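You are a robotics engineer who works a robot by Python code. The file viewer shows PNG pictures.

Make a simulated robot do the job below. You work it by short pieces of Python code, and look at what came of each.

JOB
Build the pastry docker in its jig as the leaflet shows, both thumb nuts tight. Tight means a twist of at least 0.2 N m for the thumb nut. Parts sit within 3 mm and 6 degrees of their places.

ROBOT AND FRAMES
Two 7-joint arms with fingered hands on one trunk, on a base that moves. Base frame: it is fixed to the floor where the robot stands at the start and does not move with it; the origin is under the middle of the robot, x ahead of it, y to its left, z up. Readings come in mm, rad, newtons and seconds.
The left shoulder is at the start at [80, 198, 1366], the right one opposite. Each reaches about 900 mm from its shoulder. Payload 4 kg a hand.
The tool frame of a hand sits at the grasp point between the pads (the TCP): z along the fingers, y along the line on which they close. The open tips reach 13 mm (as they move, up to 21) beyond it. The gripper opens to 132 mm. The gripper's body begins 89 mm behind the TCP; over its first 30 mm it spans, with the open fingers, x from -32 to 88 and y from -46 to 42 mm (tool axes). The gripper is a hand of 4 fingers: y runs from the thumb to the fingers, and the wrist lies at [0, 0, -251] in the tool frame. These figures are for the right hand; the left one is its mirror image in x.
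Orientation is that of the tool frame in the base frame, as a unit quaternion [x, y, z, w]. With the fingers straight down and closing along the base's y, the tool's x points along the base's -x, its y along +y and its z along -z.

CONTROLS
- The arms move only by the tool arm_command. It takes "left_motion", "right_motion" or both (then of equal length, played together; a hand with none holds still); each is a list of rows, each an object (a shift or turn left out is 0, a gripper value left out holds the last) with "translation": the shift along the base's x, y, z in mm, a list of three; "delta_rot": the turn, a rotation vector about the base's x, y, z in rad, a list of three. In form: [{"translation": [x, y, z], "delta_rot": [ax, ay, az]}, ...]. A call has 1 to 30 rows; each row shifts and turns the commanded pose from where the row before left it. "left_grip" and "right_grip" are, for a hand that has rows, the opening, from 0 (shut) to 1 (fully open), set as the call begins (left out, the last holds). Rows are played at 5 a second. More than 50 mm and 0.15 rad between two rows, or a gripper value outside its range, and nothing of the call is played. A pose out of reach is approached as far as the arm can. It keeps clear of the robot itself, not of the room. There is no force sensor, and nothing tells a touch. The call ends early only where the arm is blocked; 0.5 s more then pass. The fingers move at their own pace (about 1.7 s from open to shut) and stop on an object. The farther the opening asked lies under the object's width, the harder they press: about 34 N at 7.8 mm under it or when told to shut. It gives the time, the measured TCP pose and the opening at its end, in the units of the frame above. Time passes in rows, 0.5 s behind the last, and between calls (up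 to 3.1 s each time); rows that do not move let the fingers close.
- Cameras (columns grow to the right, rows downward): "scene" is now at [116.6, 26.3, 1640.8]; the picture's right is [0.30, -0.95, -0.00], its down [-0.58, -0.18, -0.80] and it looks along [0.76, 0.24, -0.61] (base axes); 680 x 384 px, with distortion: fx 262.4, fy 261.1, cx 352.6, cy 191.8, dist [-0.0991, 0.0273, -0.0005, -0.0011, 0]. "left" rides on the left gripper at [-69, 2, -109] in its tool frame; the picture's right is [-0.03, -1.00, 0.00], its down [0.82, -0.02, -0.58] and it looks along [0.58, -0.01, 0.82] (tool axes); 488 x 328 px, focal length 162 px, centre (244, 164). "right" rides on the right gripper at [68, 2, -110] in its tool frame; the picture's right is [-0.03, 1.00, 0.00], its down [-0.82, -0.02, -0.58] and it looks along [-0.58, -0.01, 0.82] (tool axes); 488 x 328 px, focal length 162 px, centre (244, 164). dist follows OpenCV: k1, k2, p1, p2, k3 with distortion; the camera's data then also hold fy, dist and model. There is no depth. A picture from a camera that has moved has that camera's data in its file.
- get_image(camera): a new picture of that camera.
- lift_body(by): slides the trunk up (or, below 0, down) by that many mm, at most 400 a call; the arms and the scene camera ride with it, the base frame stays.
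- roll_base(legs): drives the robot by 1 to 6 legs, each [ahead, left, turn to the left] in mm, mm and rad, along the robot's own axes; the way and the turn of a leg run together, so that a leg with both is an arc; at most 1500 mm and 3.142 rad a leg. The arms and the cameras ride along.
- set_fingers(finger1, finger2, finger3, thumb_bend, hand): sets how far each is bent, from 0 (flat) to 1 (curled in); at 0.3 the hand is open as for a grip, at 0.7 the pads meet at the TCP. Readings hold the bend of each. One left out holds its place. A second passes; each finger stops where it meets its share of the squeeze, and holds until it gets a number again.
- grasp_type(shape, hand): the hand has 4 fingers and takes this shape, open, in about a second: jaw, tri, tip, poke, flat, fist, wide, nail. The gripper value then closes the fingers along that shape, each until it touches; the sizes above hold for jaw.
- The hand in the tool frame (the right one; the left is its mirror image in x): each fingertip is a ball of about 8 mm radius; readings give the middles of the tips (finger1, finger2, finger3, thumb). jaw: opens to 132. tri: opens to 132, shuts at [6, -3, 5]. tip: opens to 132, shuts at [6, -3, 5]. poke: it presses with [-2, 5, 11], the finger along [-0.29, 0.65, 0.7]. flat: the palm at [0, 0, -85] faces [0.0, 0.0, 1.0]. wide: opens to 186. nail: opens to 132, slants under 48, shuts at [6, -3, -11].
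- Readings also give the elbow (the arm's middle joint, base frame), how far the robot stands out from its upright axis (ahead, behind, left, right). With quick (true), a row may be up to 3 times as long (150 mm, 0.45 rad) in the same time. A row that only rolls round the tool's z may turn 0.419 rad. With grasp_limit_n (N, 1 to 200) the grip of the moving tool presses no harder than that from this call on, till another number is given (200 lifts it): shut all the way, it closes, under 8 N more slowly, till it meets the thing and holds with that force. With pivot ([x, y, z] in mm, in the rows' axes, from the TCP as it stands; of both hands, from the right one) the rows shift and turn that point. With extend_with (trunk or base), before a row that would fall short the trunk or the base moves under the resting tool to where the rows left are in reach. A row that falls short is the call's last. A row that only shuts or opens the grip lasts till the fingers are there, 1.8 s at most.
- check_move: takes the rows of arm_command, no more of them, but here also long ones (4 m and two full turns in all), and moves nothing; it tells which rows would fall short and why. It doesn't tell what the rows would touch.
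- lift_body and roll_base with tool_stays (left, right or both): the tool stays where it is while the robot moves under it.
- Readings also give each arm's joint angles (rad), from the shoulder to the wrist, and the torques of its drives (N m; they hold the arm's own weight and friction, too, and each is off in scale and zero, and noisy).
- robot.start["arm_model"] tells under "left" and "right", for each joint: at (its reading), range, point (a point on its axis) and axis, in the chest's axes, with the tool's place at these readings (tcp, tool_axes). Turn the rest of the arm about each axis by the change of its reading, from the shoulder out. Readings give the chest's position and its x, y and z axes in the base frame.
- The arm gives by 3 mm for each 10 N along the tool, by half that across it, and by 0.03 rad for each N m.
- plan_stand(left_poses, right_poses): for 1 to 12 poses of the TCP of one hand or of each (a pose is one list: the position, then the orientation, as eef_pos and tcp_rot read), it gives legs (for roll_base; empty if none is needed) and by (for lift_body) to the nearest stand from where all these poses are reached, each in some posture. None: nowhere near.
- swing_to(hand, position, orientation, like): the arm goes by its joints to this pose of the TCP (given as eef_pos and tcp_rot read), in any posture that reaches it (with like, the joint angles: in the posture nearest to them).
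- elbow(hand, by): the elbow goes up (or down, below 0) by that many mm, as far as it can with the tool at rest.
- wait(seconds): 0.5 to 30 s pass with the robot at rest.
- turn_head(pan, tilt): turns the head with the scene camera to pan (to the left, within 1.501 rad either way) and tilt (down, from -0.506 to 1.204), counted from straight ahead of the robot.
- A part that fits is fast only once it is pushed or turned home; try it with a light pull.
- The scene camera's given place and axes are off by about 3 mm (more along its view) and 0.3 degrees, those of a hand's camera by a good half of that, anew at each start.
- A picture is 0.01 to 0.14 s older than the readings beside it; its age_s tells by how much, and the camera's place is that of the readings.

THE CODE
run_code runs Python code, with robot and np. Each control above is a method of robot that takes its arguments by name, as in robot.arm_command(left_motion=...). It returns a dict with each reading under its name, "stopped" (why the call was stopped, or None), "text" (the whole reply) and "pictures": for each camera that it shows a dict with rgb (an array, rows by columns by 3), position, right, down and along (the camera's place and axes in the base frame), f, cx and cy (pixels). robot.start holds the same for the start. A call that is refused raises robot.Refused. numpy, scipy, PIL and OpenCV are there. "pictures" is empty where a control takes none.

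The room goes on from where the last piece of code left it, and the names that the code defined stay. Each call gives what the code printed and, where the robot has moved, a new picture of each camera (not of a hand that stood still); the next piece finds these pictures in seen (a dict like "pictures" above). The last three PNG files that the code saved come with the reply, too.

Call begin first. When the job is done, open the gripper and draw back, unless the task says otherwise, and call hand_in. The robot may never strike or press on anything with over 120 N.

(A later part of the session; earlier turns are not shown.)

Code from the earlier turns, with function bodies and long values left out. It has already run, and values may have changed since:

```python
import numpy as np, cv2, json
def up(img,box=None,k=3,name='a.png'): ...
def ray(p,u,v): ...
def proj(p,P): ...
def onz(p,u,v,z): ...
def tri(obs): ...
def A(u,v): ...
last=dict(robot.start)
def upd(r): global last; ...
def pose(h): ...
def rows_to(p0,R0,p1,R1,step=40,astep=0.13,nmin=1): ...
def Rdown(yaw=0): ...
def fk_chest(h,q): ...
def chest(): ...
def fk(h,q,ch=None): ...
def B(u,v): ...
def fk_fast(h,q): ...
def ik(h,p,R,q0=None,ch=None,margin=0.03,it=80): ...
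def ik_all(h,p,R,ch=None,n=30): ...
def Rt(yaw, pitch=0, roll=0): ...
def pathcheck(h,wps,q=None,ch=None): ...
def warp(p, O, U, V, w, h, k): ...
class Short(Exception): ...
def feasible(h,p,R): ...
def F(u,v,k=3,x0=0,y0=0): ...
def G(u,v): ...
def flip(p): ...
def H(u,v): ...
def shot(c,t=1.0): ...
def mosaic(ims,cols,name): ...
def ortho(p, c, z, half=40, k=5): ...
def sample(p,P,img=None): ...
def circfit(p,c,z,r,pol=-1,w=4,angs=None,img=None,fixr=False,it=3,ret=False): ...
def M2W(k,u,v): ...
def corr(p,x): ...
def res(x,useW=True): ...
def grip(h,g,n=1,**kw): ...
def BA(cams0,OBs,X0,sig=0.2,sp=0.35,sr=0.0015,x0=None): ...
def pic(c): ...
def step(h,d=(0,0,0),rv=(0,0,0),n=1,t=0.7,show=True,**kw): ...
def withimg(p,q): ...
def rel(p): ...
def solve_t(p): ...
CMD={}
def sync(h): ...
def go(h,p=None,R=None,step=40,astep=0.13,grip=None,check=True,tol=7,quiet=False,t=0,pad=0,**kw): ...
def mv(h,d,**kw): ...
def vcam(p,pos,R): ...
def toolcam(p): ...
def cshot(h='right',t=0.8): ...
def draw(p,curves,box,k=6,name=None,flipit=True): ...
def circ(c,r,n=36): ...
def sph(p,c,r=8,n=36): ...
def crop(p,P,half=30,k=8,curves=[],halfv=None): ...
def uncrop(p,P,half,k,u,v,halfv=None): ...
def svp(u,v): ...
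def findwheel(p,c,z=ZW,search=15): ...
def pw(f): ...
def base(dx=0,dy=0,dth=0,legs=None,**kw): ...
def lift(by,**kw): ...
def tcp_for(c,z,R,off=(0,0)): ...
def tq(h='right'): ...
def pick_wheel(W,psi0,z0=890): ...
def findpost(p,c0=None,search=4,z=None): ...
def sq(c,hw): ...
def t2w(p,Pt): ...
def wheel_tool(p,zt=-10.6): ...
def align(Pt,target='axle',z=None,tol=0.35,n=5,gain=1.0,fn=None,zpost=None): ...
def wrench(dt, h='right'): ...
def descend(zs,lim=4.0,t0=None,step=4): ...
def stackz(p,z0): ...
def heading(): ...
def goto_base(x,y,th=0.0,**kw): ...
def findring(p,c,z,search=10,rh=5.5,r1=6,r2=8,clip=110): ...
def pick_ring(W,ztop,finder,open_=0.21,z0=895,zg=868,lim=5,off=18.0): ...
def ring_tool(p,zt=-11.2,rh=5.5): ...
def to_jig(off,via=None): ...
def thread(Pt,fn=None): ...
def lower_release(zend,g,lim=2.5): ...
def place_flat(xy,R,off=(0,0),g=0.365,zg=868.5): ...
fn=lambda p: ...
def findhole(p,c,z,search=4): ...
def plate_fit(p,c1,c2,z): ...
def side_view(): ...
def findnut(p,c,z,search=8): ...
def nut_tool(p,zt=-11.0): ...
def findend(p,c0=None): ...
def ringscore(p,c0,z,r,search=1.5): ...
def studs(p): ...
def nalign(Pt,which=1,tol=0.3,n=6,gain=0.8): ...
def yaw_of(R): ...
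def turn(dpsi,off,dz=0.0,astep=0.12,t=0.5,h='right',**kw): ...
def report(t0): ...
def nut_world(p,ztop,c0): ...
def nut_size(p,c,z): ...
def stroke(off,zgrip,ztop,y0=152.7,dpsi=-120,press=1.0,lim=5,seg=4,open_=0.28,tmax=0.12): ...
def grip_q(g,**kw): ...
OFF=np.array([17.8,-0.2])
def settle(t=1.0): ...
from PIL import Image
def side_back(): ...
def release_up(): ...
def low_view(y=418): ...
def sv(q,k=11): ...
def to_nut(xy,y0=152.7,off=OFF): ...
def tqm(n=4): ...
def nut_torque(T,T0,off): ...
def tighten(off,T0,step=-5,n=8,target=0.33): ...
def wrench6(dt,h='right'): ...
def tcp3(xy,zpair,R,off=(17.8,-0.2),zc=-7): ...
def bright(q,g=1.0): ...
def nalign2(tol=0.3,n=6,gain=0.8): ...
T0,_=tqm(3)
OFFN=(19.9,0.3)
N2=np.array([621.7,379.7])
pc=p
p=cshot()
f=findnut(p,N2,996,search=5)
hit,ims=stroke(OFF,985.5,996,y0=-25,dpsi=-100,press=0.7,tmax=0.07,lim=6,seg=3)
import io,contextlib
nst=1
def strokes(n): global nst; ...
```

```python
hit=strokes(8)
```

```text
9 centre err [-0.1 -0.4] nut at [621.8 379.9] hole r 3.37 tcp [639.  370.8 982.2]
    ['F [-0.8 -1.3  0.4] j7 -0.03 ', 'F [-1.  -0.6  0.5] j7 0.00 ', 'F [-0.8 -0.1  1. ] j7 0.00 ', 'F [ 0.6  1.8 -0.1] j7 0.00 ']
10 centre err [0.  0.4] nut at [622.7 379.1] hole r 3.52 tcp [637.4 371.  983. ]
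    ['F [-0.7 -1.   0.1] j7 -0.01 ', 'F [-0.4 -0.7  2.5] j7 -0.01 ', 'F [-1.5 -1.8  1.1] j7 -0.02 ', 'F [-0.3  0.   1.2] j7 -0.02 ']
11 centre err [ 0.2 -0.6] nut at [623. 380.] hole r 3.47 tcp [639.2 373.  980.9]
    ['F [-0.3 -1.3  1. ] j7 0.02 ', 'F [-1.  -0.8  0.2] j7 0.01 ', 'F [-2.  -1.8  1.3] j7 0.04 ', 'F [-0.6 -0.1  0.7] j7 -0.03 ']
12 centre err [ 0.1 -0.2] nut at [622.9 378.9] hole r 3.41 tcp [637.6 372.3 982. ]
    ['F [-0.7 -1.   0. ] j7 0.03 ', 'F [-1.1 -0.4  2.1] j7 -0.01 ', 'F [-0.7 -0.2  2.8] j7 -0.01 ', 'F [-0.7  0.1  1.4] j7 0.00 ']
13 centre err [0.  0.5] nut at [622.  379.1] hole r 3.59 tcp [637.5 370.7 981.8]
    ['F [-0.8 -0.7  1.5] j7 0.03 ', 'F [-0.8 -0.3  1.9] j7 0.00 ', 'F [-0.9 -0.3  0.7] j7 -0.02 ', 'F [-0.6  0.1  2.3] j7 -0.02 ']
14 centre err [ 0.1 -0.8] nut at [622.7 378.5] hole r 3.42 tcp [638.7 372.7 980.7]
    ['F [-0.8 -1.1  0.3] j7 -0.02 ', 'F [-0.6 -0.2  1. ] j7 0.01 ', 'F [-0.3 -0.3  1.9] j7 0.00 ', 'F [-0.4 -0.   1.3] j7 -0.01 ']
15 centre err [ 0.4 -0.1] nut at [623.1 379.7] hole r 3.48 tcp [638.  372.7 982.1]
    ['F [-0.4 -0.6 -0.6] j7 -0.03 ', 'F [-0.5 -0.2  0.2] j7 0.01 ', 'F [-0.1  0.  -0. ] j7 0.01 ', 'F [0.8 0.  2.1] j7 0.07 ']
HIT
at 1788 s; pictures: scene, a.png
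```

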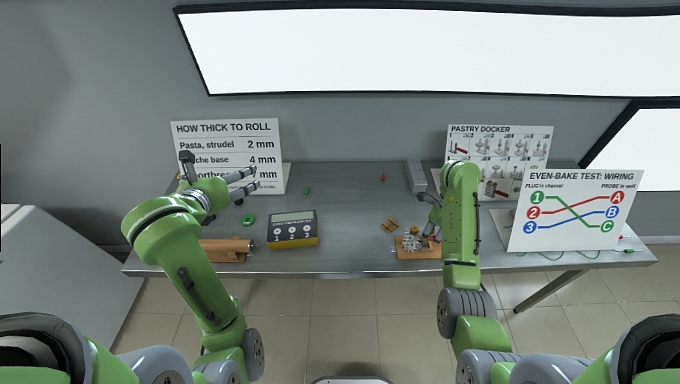

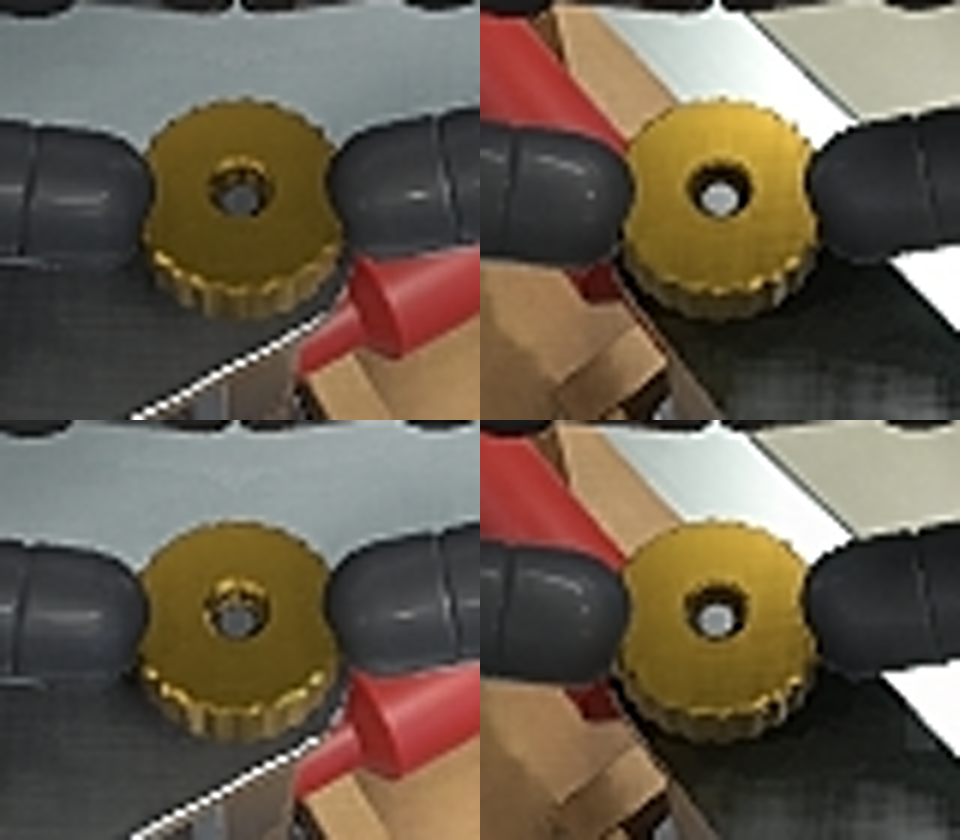

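```python
def regrip(y0,z=982.2,zt=991):
    grip_q(0.28);settle(0.5)
    go('right',np.r_[CMD['right'][0][:2],z],quiet=True)
    turn(y0-yaw_of(CMD['right'][1]),OFF)
    for i in range(4):
        pv=CMD['right'][0]+CMD['right'][1].apply([OFF[0],OFF[1],0])
        p=cshot();f=findnut(p,pv,zt,search=4);d=f['c']-pv[:2];print(d)
        if np.linalg.norm(d)<0.5 or i==3:break
        assert np.linalg.norm(d)<3
        mv('right',np.r_[0.8*d,0],quiet=True)
    T0,s0=tqm(5)
    grip_q(0.0,grasp_limit_n=8);settle(1.0)
    grip_q(0.0,grasp_limit_n=25);settle(1.0)
    T,s=tqm(3);print('25N',nut_torque(T,T0,OFF),last['right_fingertips'])
    return T0
T0=regrip(-25)
j,ims=tighten(OFF,T0,step=-10,n=10,target=0.355)
mosaic(ims,4,'a.png')
```

```text
[0.  0.4]
25N (np.float64(-0.029333333333333333), array([ 0.6, -1.3, -1. ])) [[18.2, 18.5, -10.5], [-18.1, 4.9, -12.1], [-17.8, -4.8, -12.6], [18.0, -16.7, -10.2]]
yaw -35.0 meas -34.8 j7 0.084 Ft [-0.7 -0.4  0.5] tips [18.2, 18.5, -10.5] [18.0, -16.7, -10.2] dT [-0.27, 0.07, 0.08, 0.06, 0.18, 0.17, 0.08]
yaw -45.0 meas -44.8 j7 0.121 Ft [-0.6 -1.   0.3] tips [18.2, 18.5, -10.5] [18.2, -16.8, -10.2] dT [-0.43, 0.35, 0.13, 0.16, 0.3, 0.18, 0.12]
yaw -55.0 meas -54.7 j7 0.117 Ft [-0.1  1.1  0.6] tips [18.2, 18.5, -10.5] [18.2, -16.8, -10.2] dT [0.22, -0.0, -0.04, 0.04, -0.18, 0.0, 0.12]
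yaw -65.0 meas -64.5 j7 0.154 Ft [-1.1  0.2  0.3] tips [18.2, 18.5, -10.5] [18.2, -16.8, -10.2] dT [-0.32, -0.1, -0.11, -0.01, 0.24, 0.25, 0.15]
yaw -75.0 meas -74.6 j7 0.177 Ft [-0.8  0.6  0.1] tips [18.2, 18.5, -10.5] [18.4, -15.0, -11.1] dT [-0.19, -0.31, -0.29, -0.03, 0.14, 0.2, 0.18]
yaw -85.0 meas -84.4 j7 0.154 Ft [-2.3 -1.1 -1.1] tips [18.2, 18.5, -10.5] [20.1, -15.6, -10.7] dT [-0.95, -0.49, -0.44, -0.07, 0.64, 0.37, 0.15]
yaw -95.0 meas -94.1 j7 0.197 Ft [-2.4  0.5 -0.5] tips [18.2, 18.5, -10.5] [20.1, -15.6, -10.7] dT [-0.83, -0.74, -0.48, -0.06, 0.62, 0.49, 0.2]
yaw -105.0 meas -104.4 j7 0.244 Ft [0.7 1.7 0.6] tips [18.2, 18.5, -10.5] [20.1, -15.6, -10.7] dT [0.25, -0.51, -0.45, 0.06, -0.1, 0.12, 0.24]
yaw -115.0 meas -114.3 j7 0.237 Ft [0.8 1.8 0.2] tips [18.2, 18.5, -10.5] [20.1, -15.6, -10.7] dT [0.1, -0.86, -0.61, -0.08, -0.02, 0.19, 0.24]
yaw -125.0 meas -124.5 j7 0.164 Ft [ 0.5  1.1 -0.4] tips [18.2, 18.5, -10.5] [18.7, -16.3, -10.0] dT [0.09, -0.9, -0.62, -0.19, 0.05, 0.14, 0.16]
at 1833 s; pictures: scene, right, a.png
```

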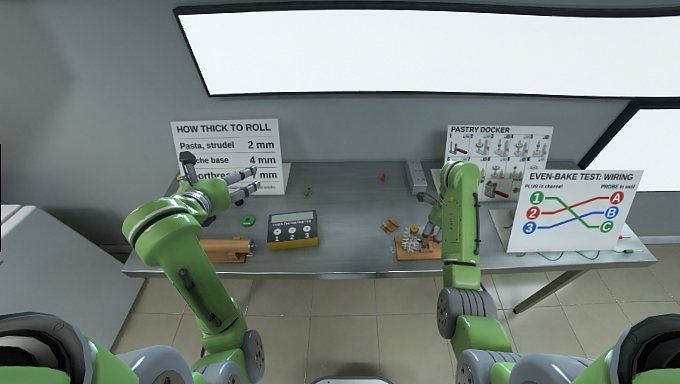

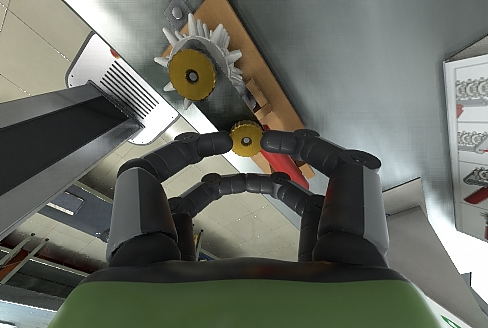

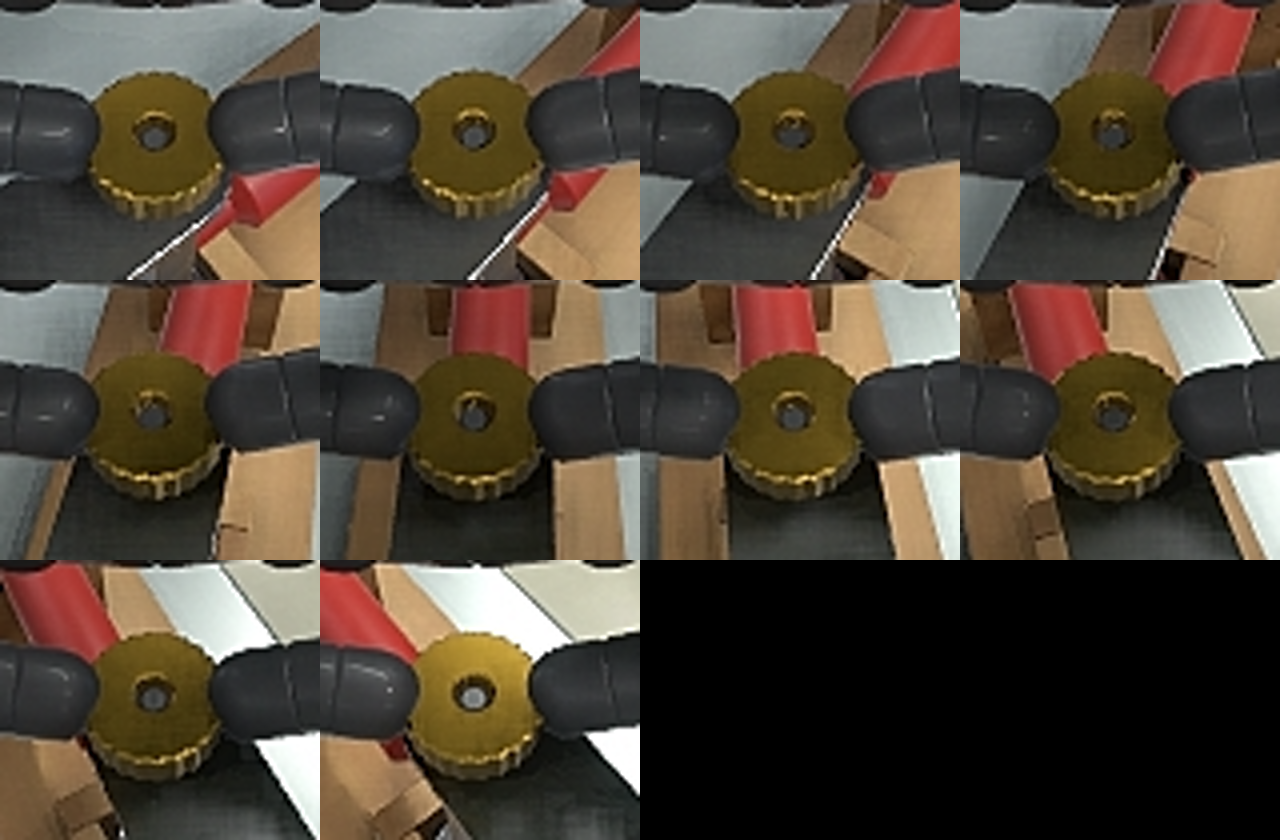

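```python
T0=regrip(-25)
grip_q(0.0,grasp_limit_n=30);settle(1.0)
j,ims=tighten(OFF,T0,step=-7,n=10,target=0.35)
mosaic(ims,4,'a.png')
```

```text
[-0.5  0.3]
[0.2 0.2]
25N (np.float64(-0.16666666666666666), array([ 1.6, -1.2,  0.1])) [[17.6, 17.6, -10.0], [-17.9, 5.4, -12.1], [-17.5, -4.8, -12.2], [17.4, -15.9, -11.5]]
yaw -32.0 meas -31.2 j7 0.307 Ft [-1.8  1.1 -0.7] tips [17.6, 17.6, -10.0] [18.7, -16.0, -11.1] dT [0.05, -1.32, -0.89, -0.61, -0.04, 0.25, 0.31]
yaw -39.0 meas -37.9 j7 0.350 Ft [-2.2  1.4 -1.1] tips [17.6, 17.6, -10.0] [18.7, -16.0, -11.1] dT [-0.04, -1.89, -1.17, -0.8, 0.01, 0.34, 0.35]
at 1857 s; pictures: scene, right, a.png
```

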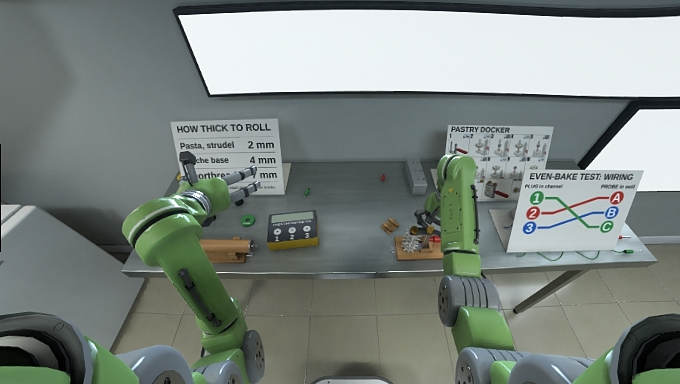

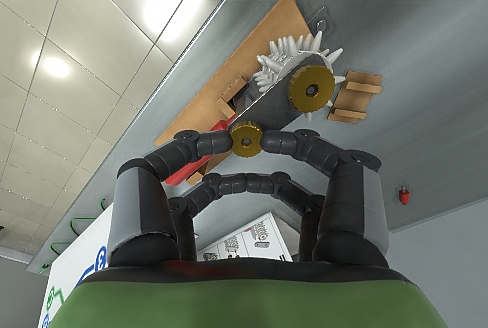

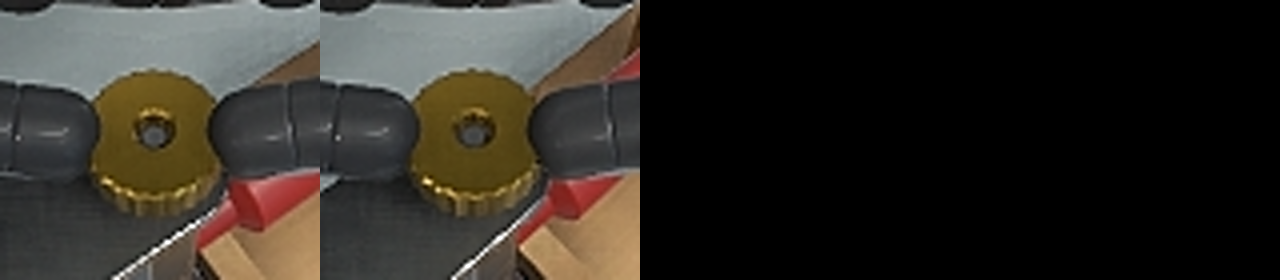

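```python
j,ims=tighten(OFF,T0,step=-6,n=1,target=0.34)
Tl,_=tqm(5)
grip_q(0.28);settle(0.8)
Tf,_=tqm(6)
print('loaded-free',np.round(Tl-Tf,3).tolist(),nut_torque(Tl,Tf,OFF))
W=wrench6(Tl-Tf);print(np.round(W,3).tolist())
r=CMD['right'][1].apply([OFF[0],OFF[1],0])/1000
print('torque about nut axis',W[5]-np.cross(r,W[:3])[2])
```

```text
yaw -45.0 meas -44.3 j7 0.327 Ft [-1.6  2.2  0.9] tips [17.6, 17.6, -10.0] [18.7, -16.0, -11.1] dT [0.32, -0.73, -0.4, -0.16, -0.18, 0.22, 0.33]
loaded-free [0.284, -0.43, -0.411, -0.228, -0.164, 0.199, 0.292] (np.float64(0.2923333333333334), array([-1.4,  2. ,  0.7]))
[0.711, -0.085, 0.325, 0.078, -0.025, 0.293]
torque about nut axis 0.30037959300402534
at 1868 s; pictures: scene, right
```

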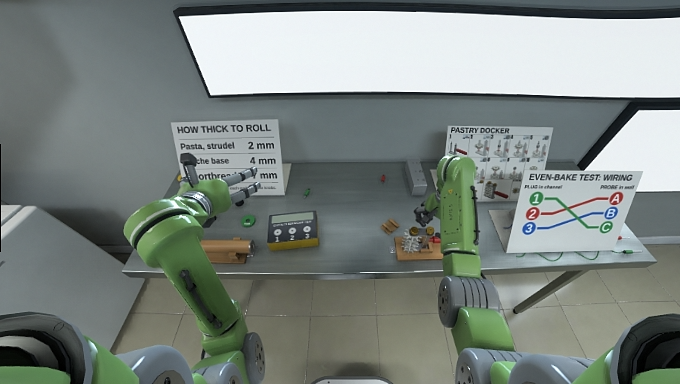

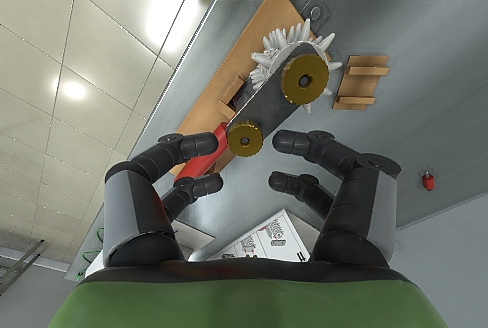

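```python
release_up()
go('right',tcp_for([620.5,405],1030,Rt(20,0),OFF),Rt(20,0),quiet=True)
to_nut([619.8,429.8],y0=110)
T0=regrip(110)
j,ims=tighten(OFF,T0,step=-3.5,n=8,target=0.335)
Tl,_=tqm(4)
grip_q(0.28);settle(0.8)
Tf,_=tqm(5)
W=wrench6(Tl-Tf);print(np.round(W,3).tolist())
r=CMD['right'][1].apply([OFF[0],OFF[1],0])/1000
print('torque about nut axis',W[5]-np.cross(r,W[:3])[2])
mosaic(ims,4,'a.png')
```

```text
nut [619.2 430.9] 3.5494466541951315 0.09777042458600299
[-0.4  1.2]
[ 0.7 -0.3]
[ 0.7 -0.3]
[-0.1  1.1]
25N (np.float64(-0.154), array([0.2, 0.9, 0.3])) [[18.4, 17.2, -10.8], [-18.1, 5.1, -12.5], [-18.6, -5.2, -12.0], [16.4, -15.8, -10.9]]
yaw 106.5 meas 107.0 j7 0.096 Ft [2.6 0.1 0.5] tips [18.4, 17.2, -10.8] [16.4, -15.8, -10.9] dT [-0.96, 0.12, 0.14, 0.01, 0.68, 0.46, 0.1]
yaw 103.0 meas 103.6 j7 0.213 Ft [ 1.  -1.3 -0.3] tips [18.4, 17.2, -10.8] [18.2, -15.8, -10.0] dT [-0.25, -0.6, -0.45, -0.46, 0.22, 0.34, 0.21]
yaw 99.5 meas 100.6 j7 0.283 Ft [ 1.1 -1.1  0.8] tips [17.9, 18.0, -10.0] [18.2, -15.8, -10.0] dT [-0.29, 0.06, -0.05, -0.01, 0.3, 0.35, 0.28]
yaw 96.0 meas 96.8 j7 0.303 Ft [ 2.6 -0.5 -1. ] tips [17.9, 18.0, -10.0] [18.2, -15.8, -10.0] dT [-0.74, -0.66, -0.68, -0.41, 0.74, 0.5, 0.3]
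yaw 92.5 meas 93.5 j7 0.349 Ft [ 2.2 -0.9  1.1] tips [17.9, 18.0, -10.0] [18.2, -15.8, -10.0] dT [-0.62, 0.69, 0.12, 0.15, 0.64, 0.49, 0.35]
[-0.17, -2.028, 0.118, -0.216, 0.137, 0.331]
torque about nut axis 0.33613583323604895
at 1915 s; pictures: scene, right, a.png
```

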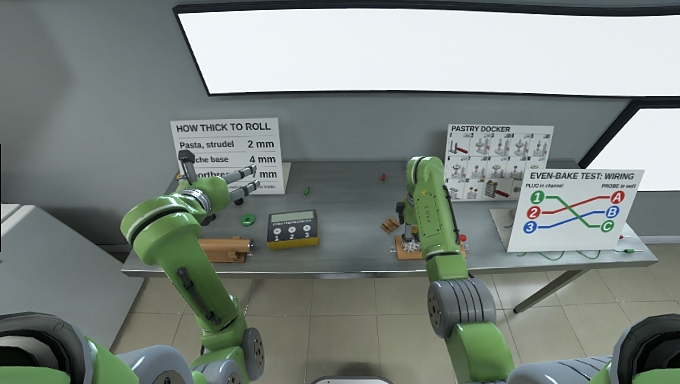

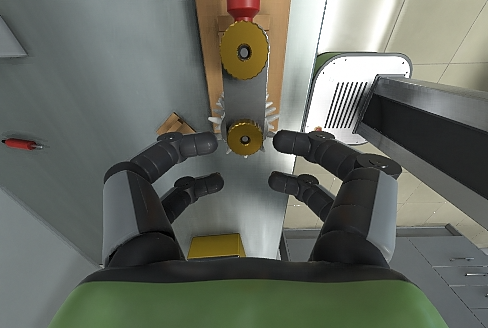

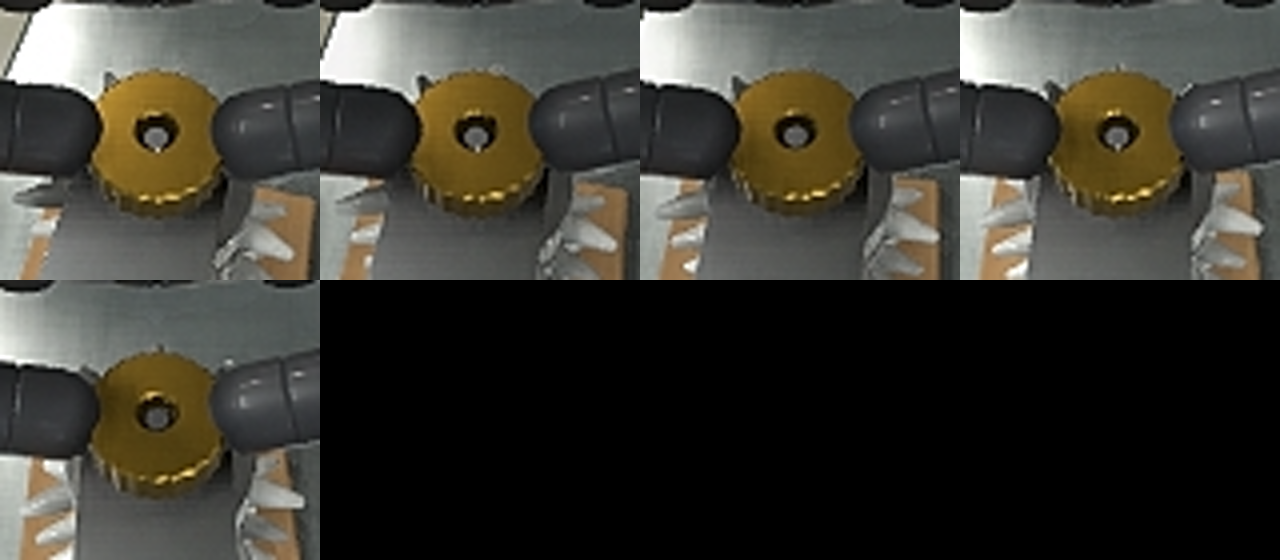

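```python
release_up()
b5=side_view()
go('right',[665,415,1042],Rt(0,58),quiet=True)
go('right',[676,410,1028],Rt(0,64),quiet=True)
b6=cshot()
im=warp(b6['meas'],[617.4,455,1003],[0.047,-1,0],[0,0,-1],100,36,12).astype(float)
Image.fromarray(np.clip((im/140.)**0.8*255,0,255).astype(np.uint8)).save('a.png')
go('right',[665,415,1045],Rt(0,58),quiet=True)
go('right',[600,405,1060],Rt(0,45),quiet=True)
go('right',[570,405,1020],Rt(0,42),quiet=True)
b7=cshot()
Image.fromarray(warp(bright(b7['meas'],1.3),[620,475,1005],[0.047,-1,0],[0,0,-1],140,140,7)).save('b.png')
```

```text
at 1929 s; pictures: scene, right, a.png, b.png
```

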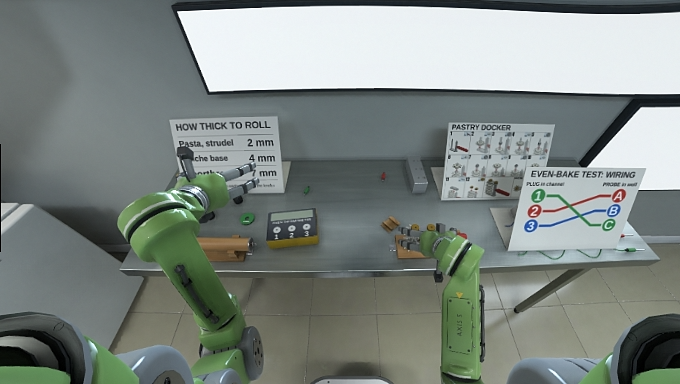

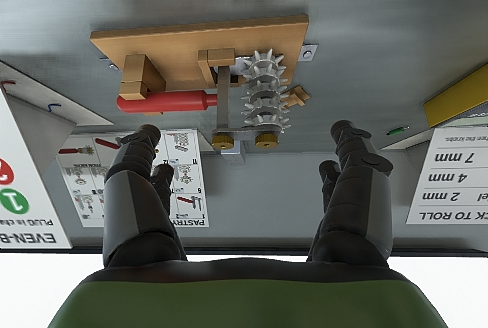

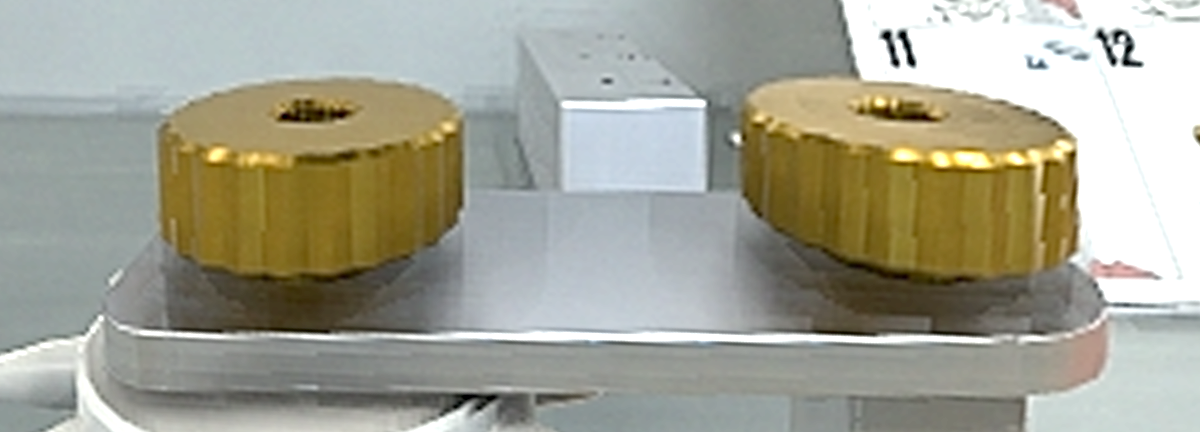

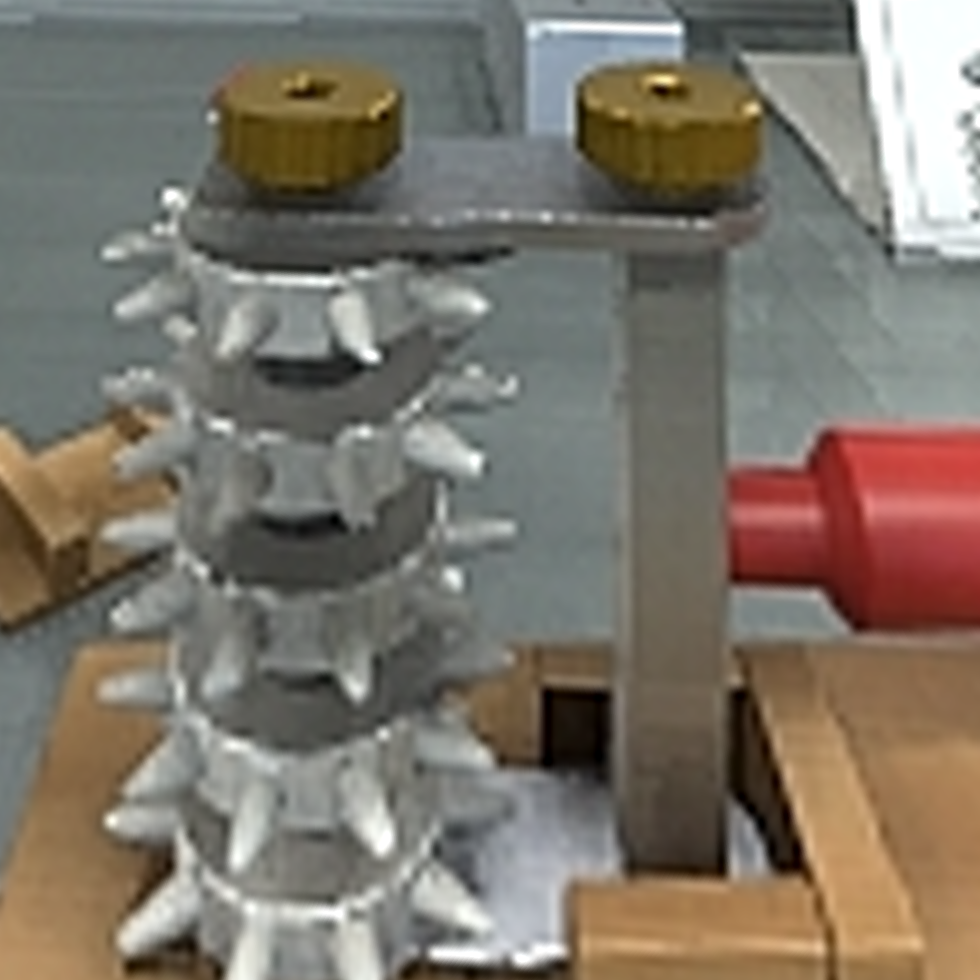

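```python
go('right',[560,405,1080],Rt(0,42),quiet=True,grip=1.0)
go('right',[540,380,1150],Rt(0,35),quiet=True)
goto_base(0,606)
upd(robot.turn_head(pan=-0.45,tilt=0.75));settle(0.8)
s=pic('scene')
Image.fromarray(s['rgb']).resize((1360,768),Image.LANCZOS).save('a.png')
print(pose('right')[0],pose('left')[0],last['right_grip_width'],last['left_grip_width'])
```

```text
base [-3.6, 608.6, 0.027] chest [1.7, 606.9, 1408.7] R [ 482.4  378.6 1151.8] L [ 498.4  916.7 1256.9] [546.0, 275.0, 383.0, 325.0]
[ 480.1  377.2 1152.2] [ 496.6  916.1 1258.4] 130.9 132.1
at 1936 s; pictures: scene, right, left, a.png
```

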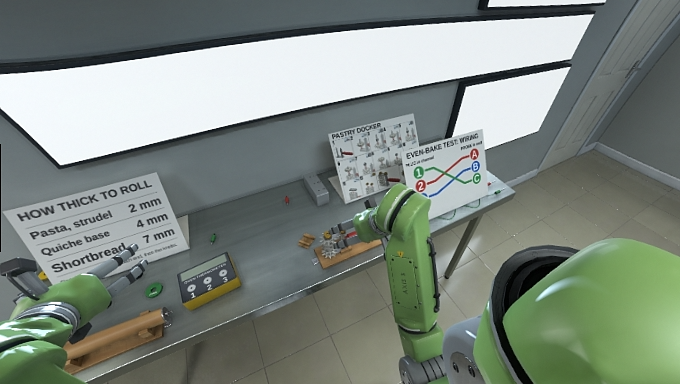

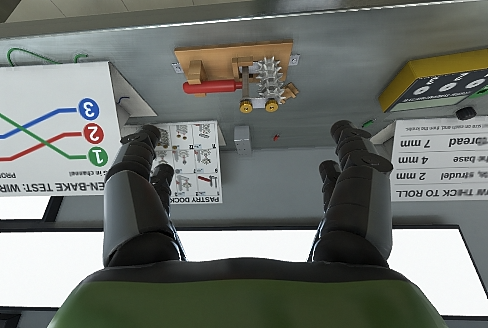

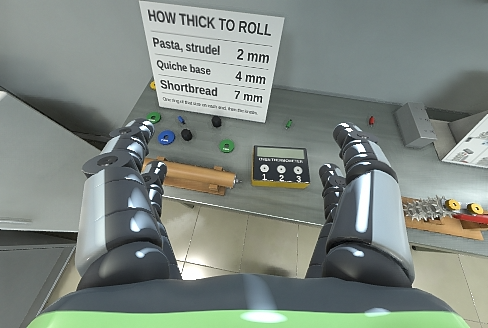

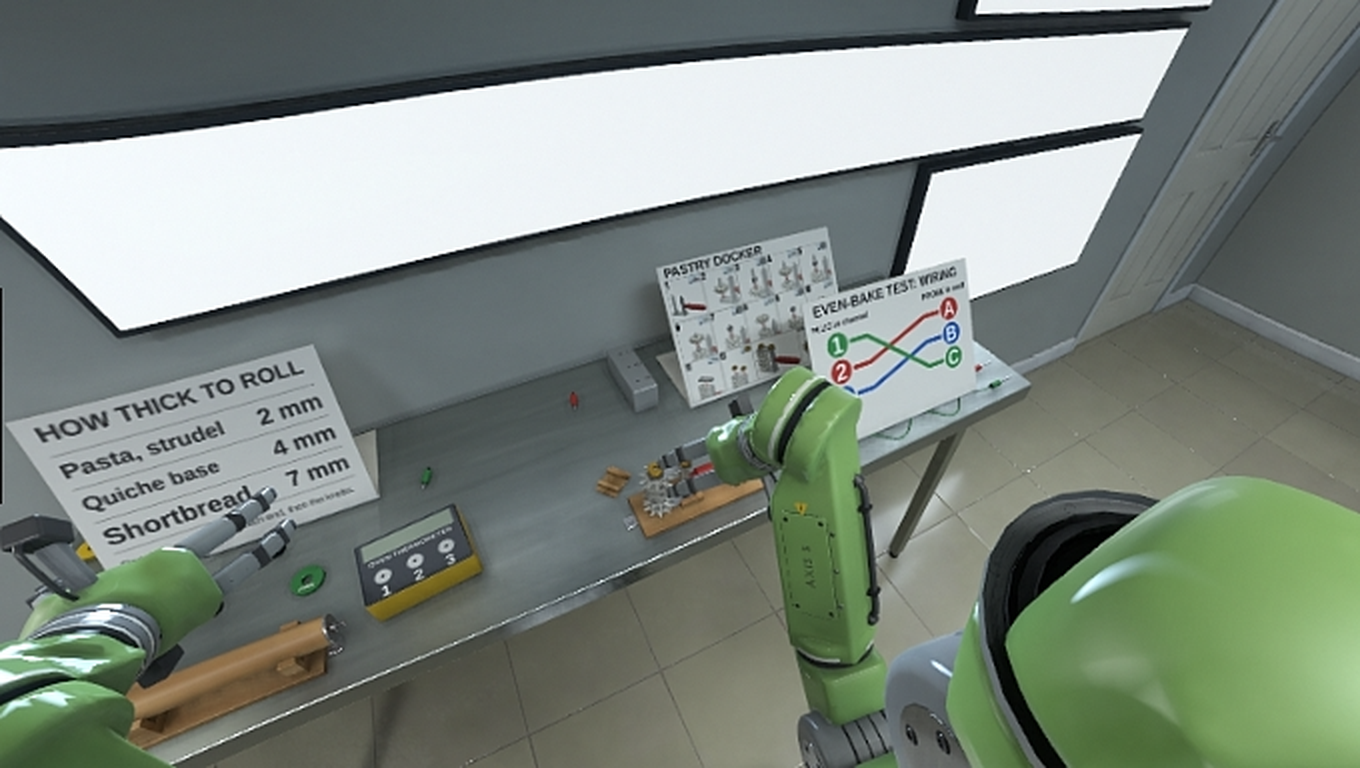

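Request:
hand_in()

```text
Handed in.
```

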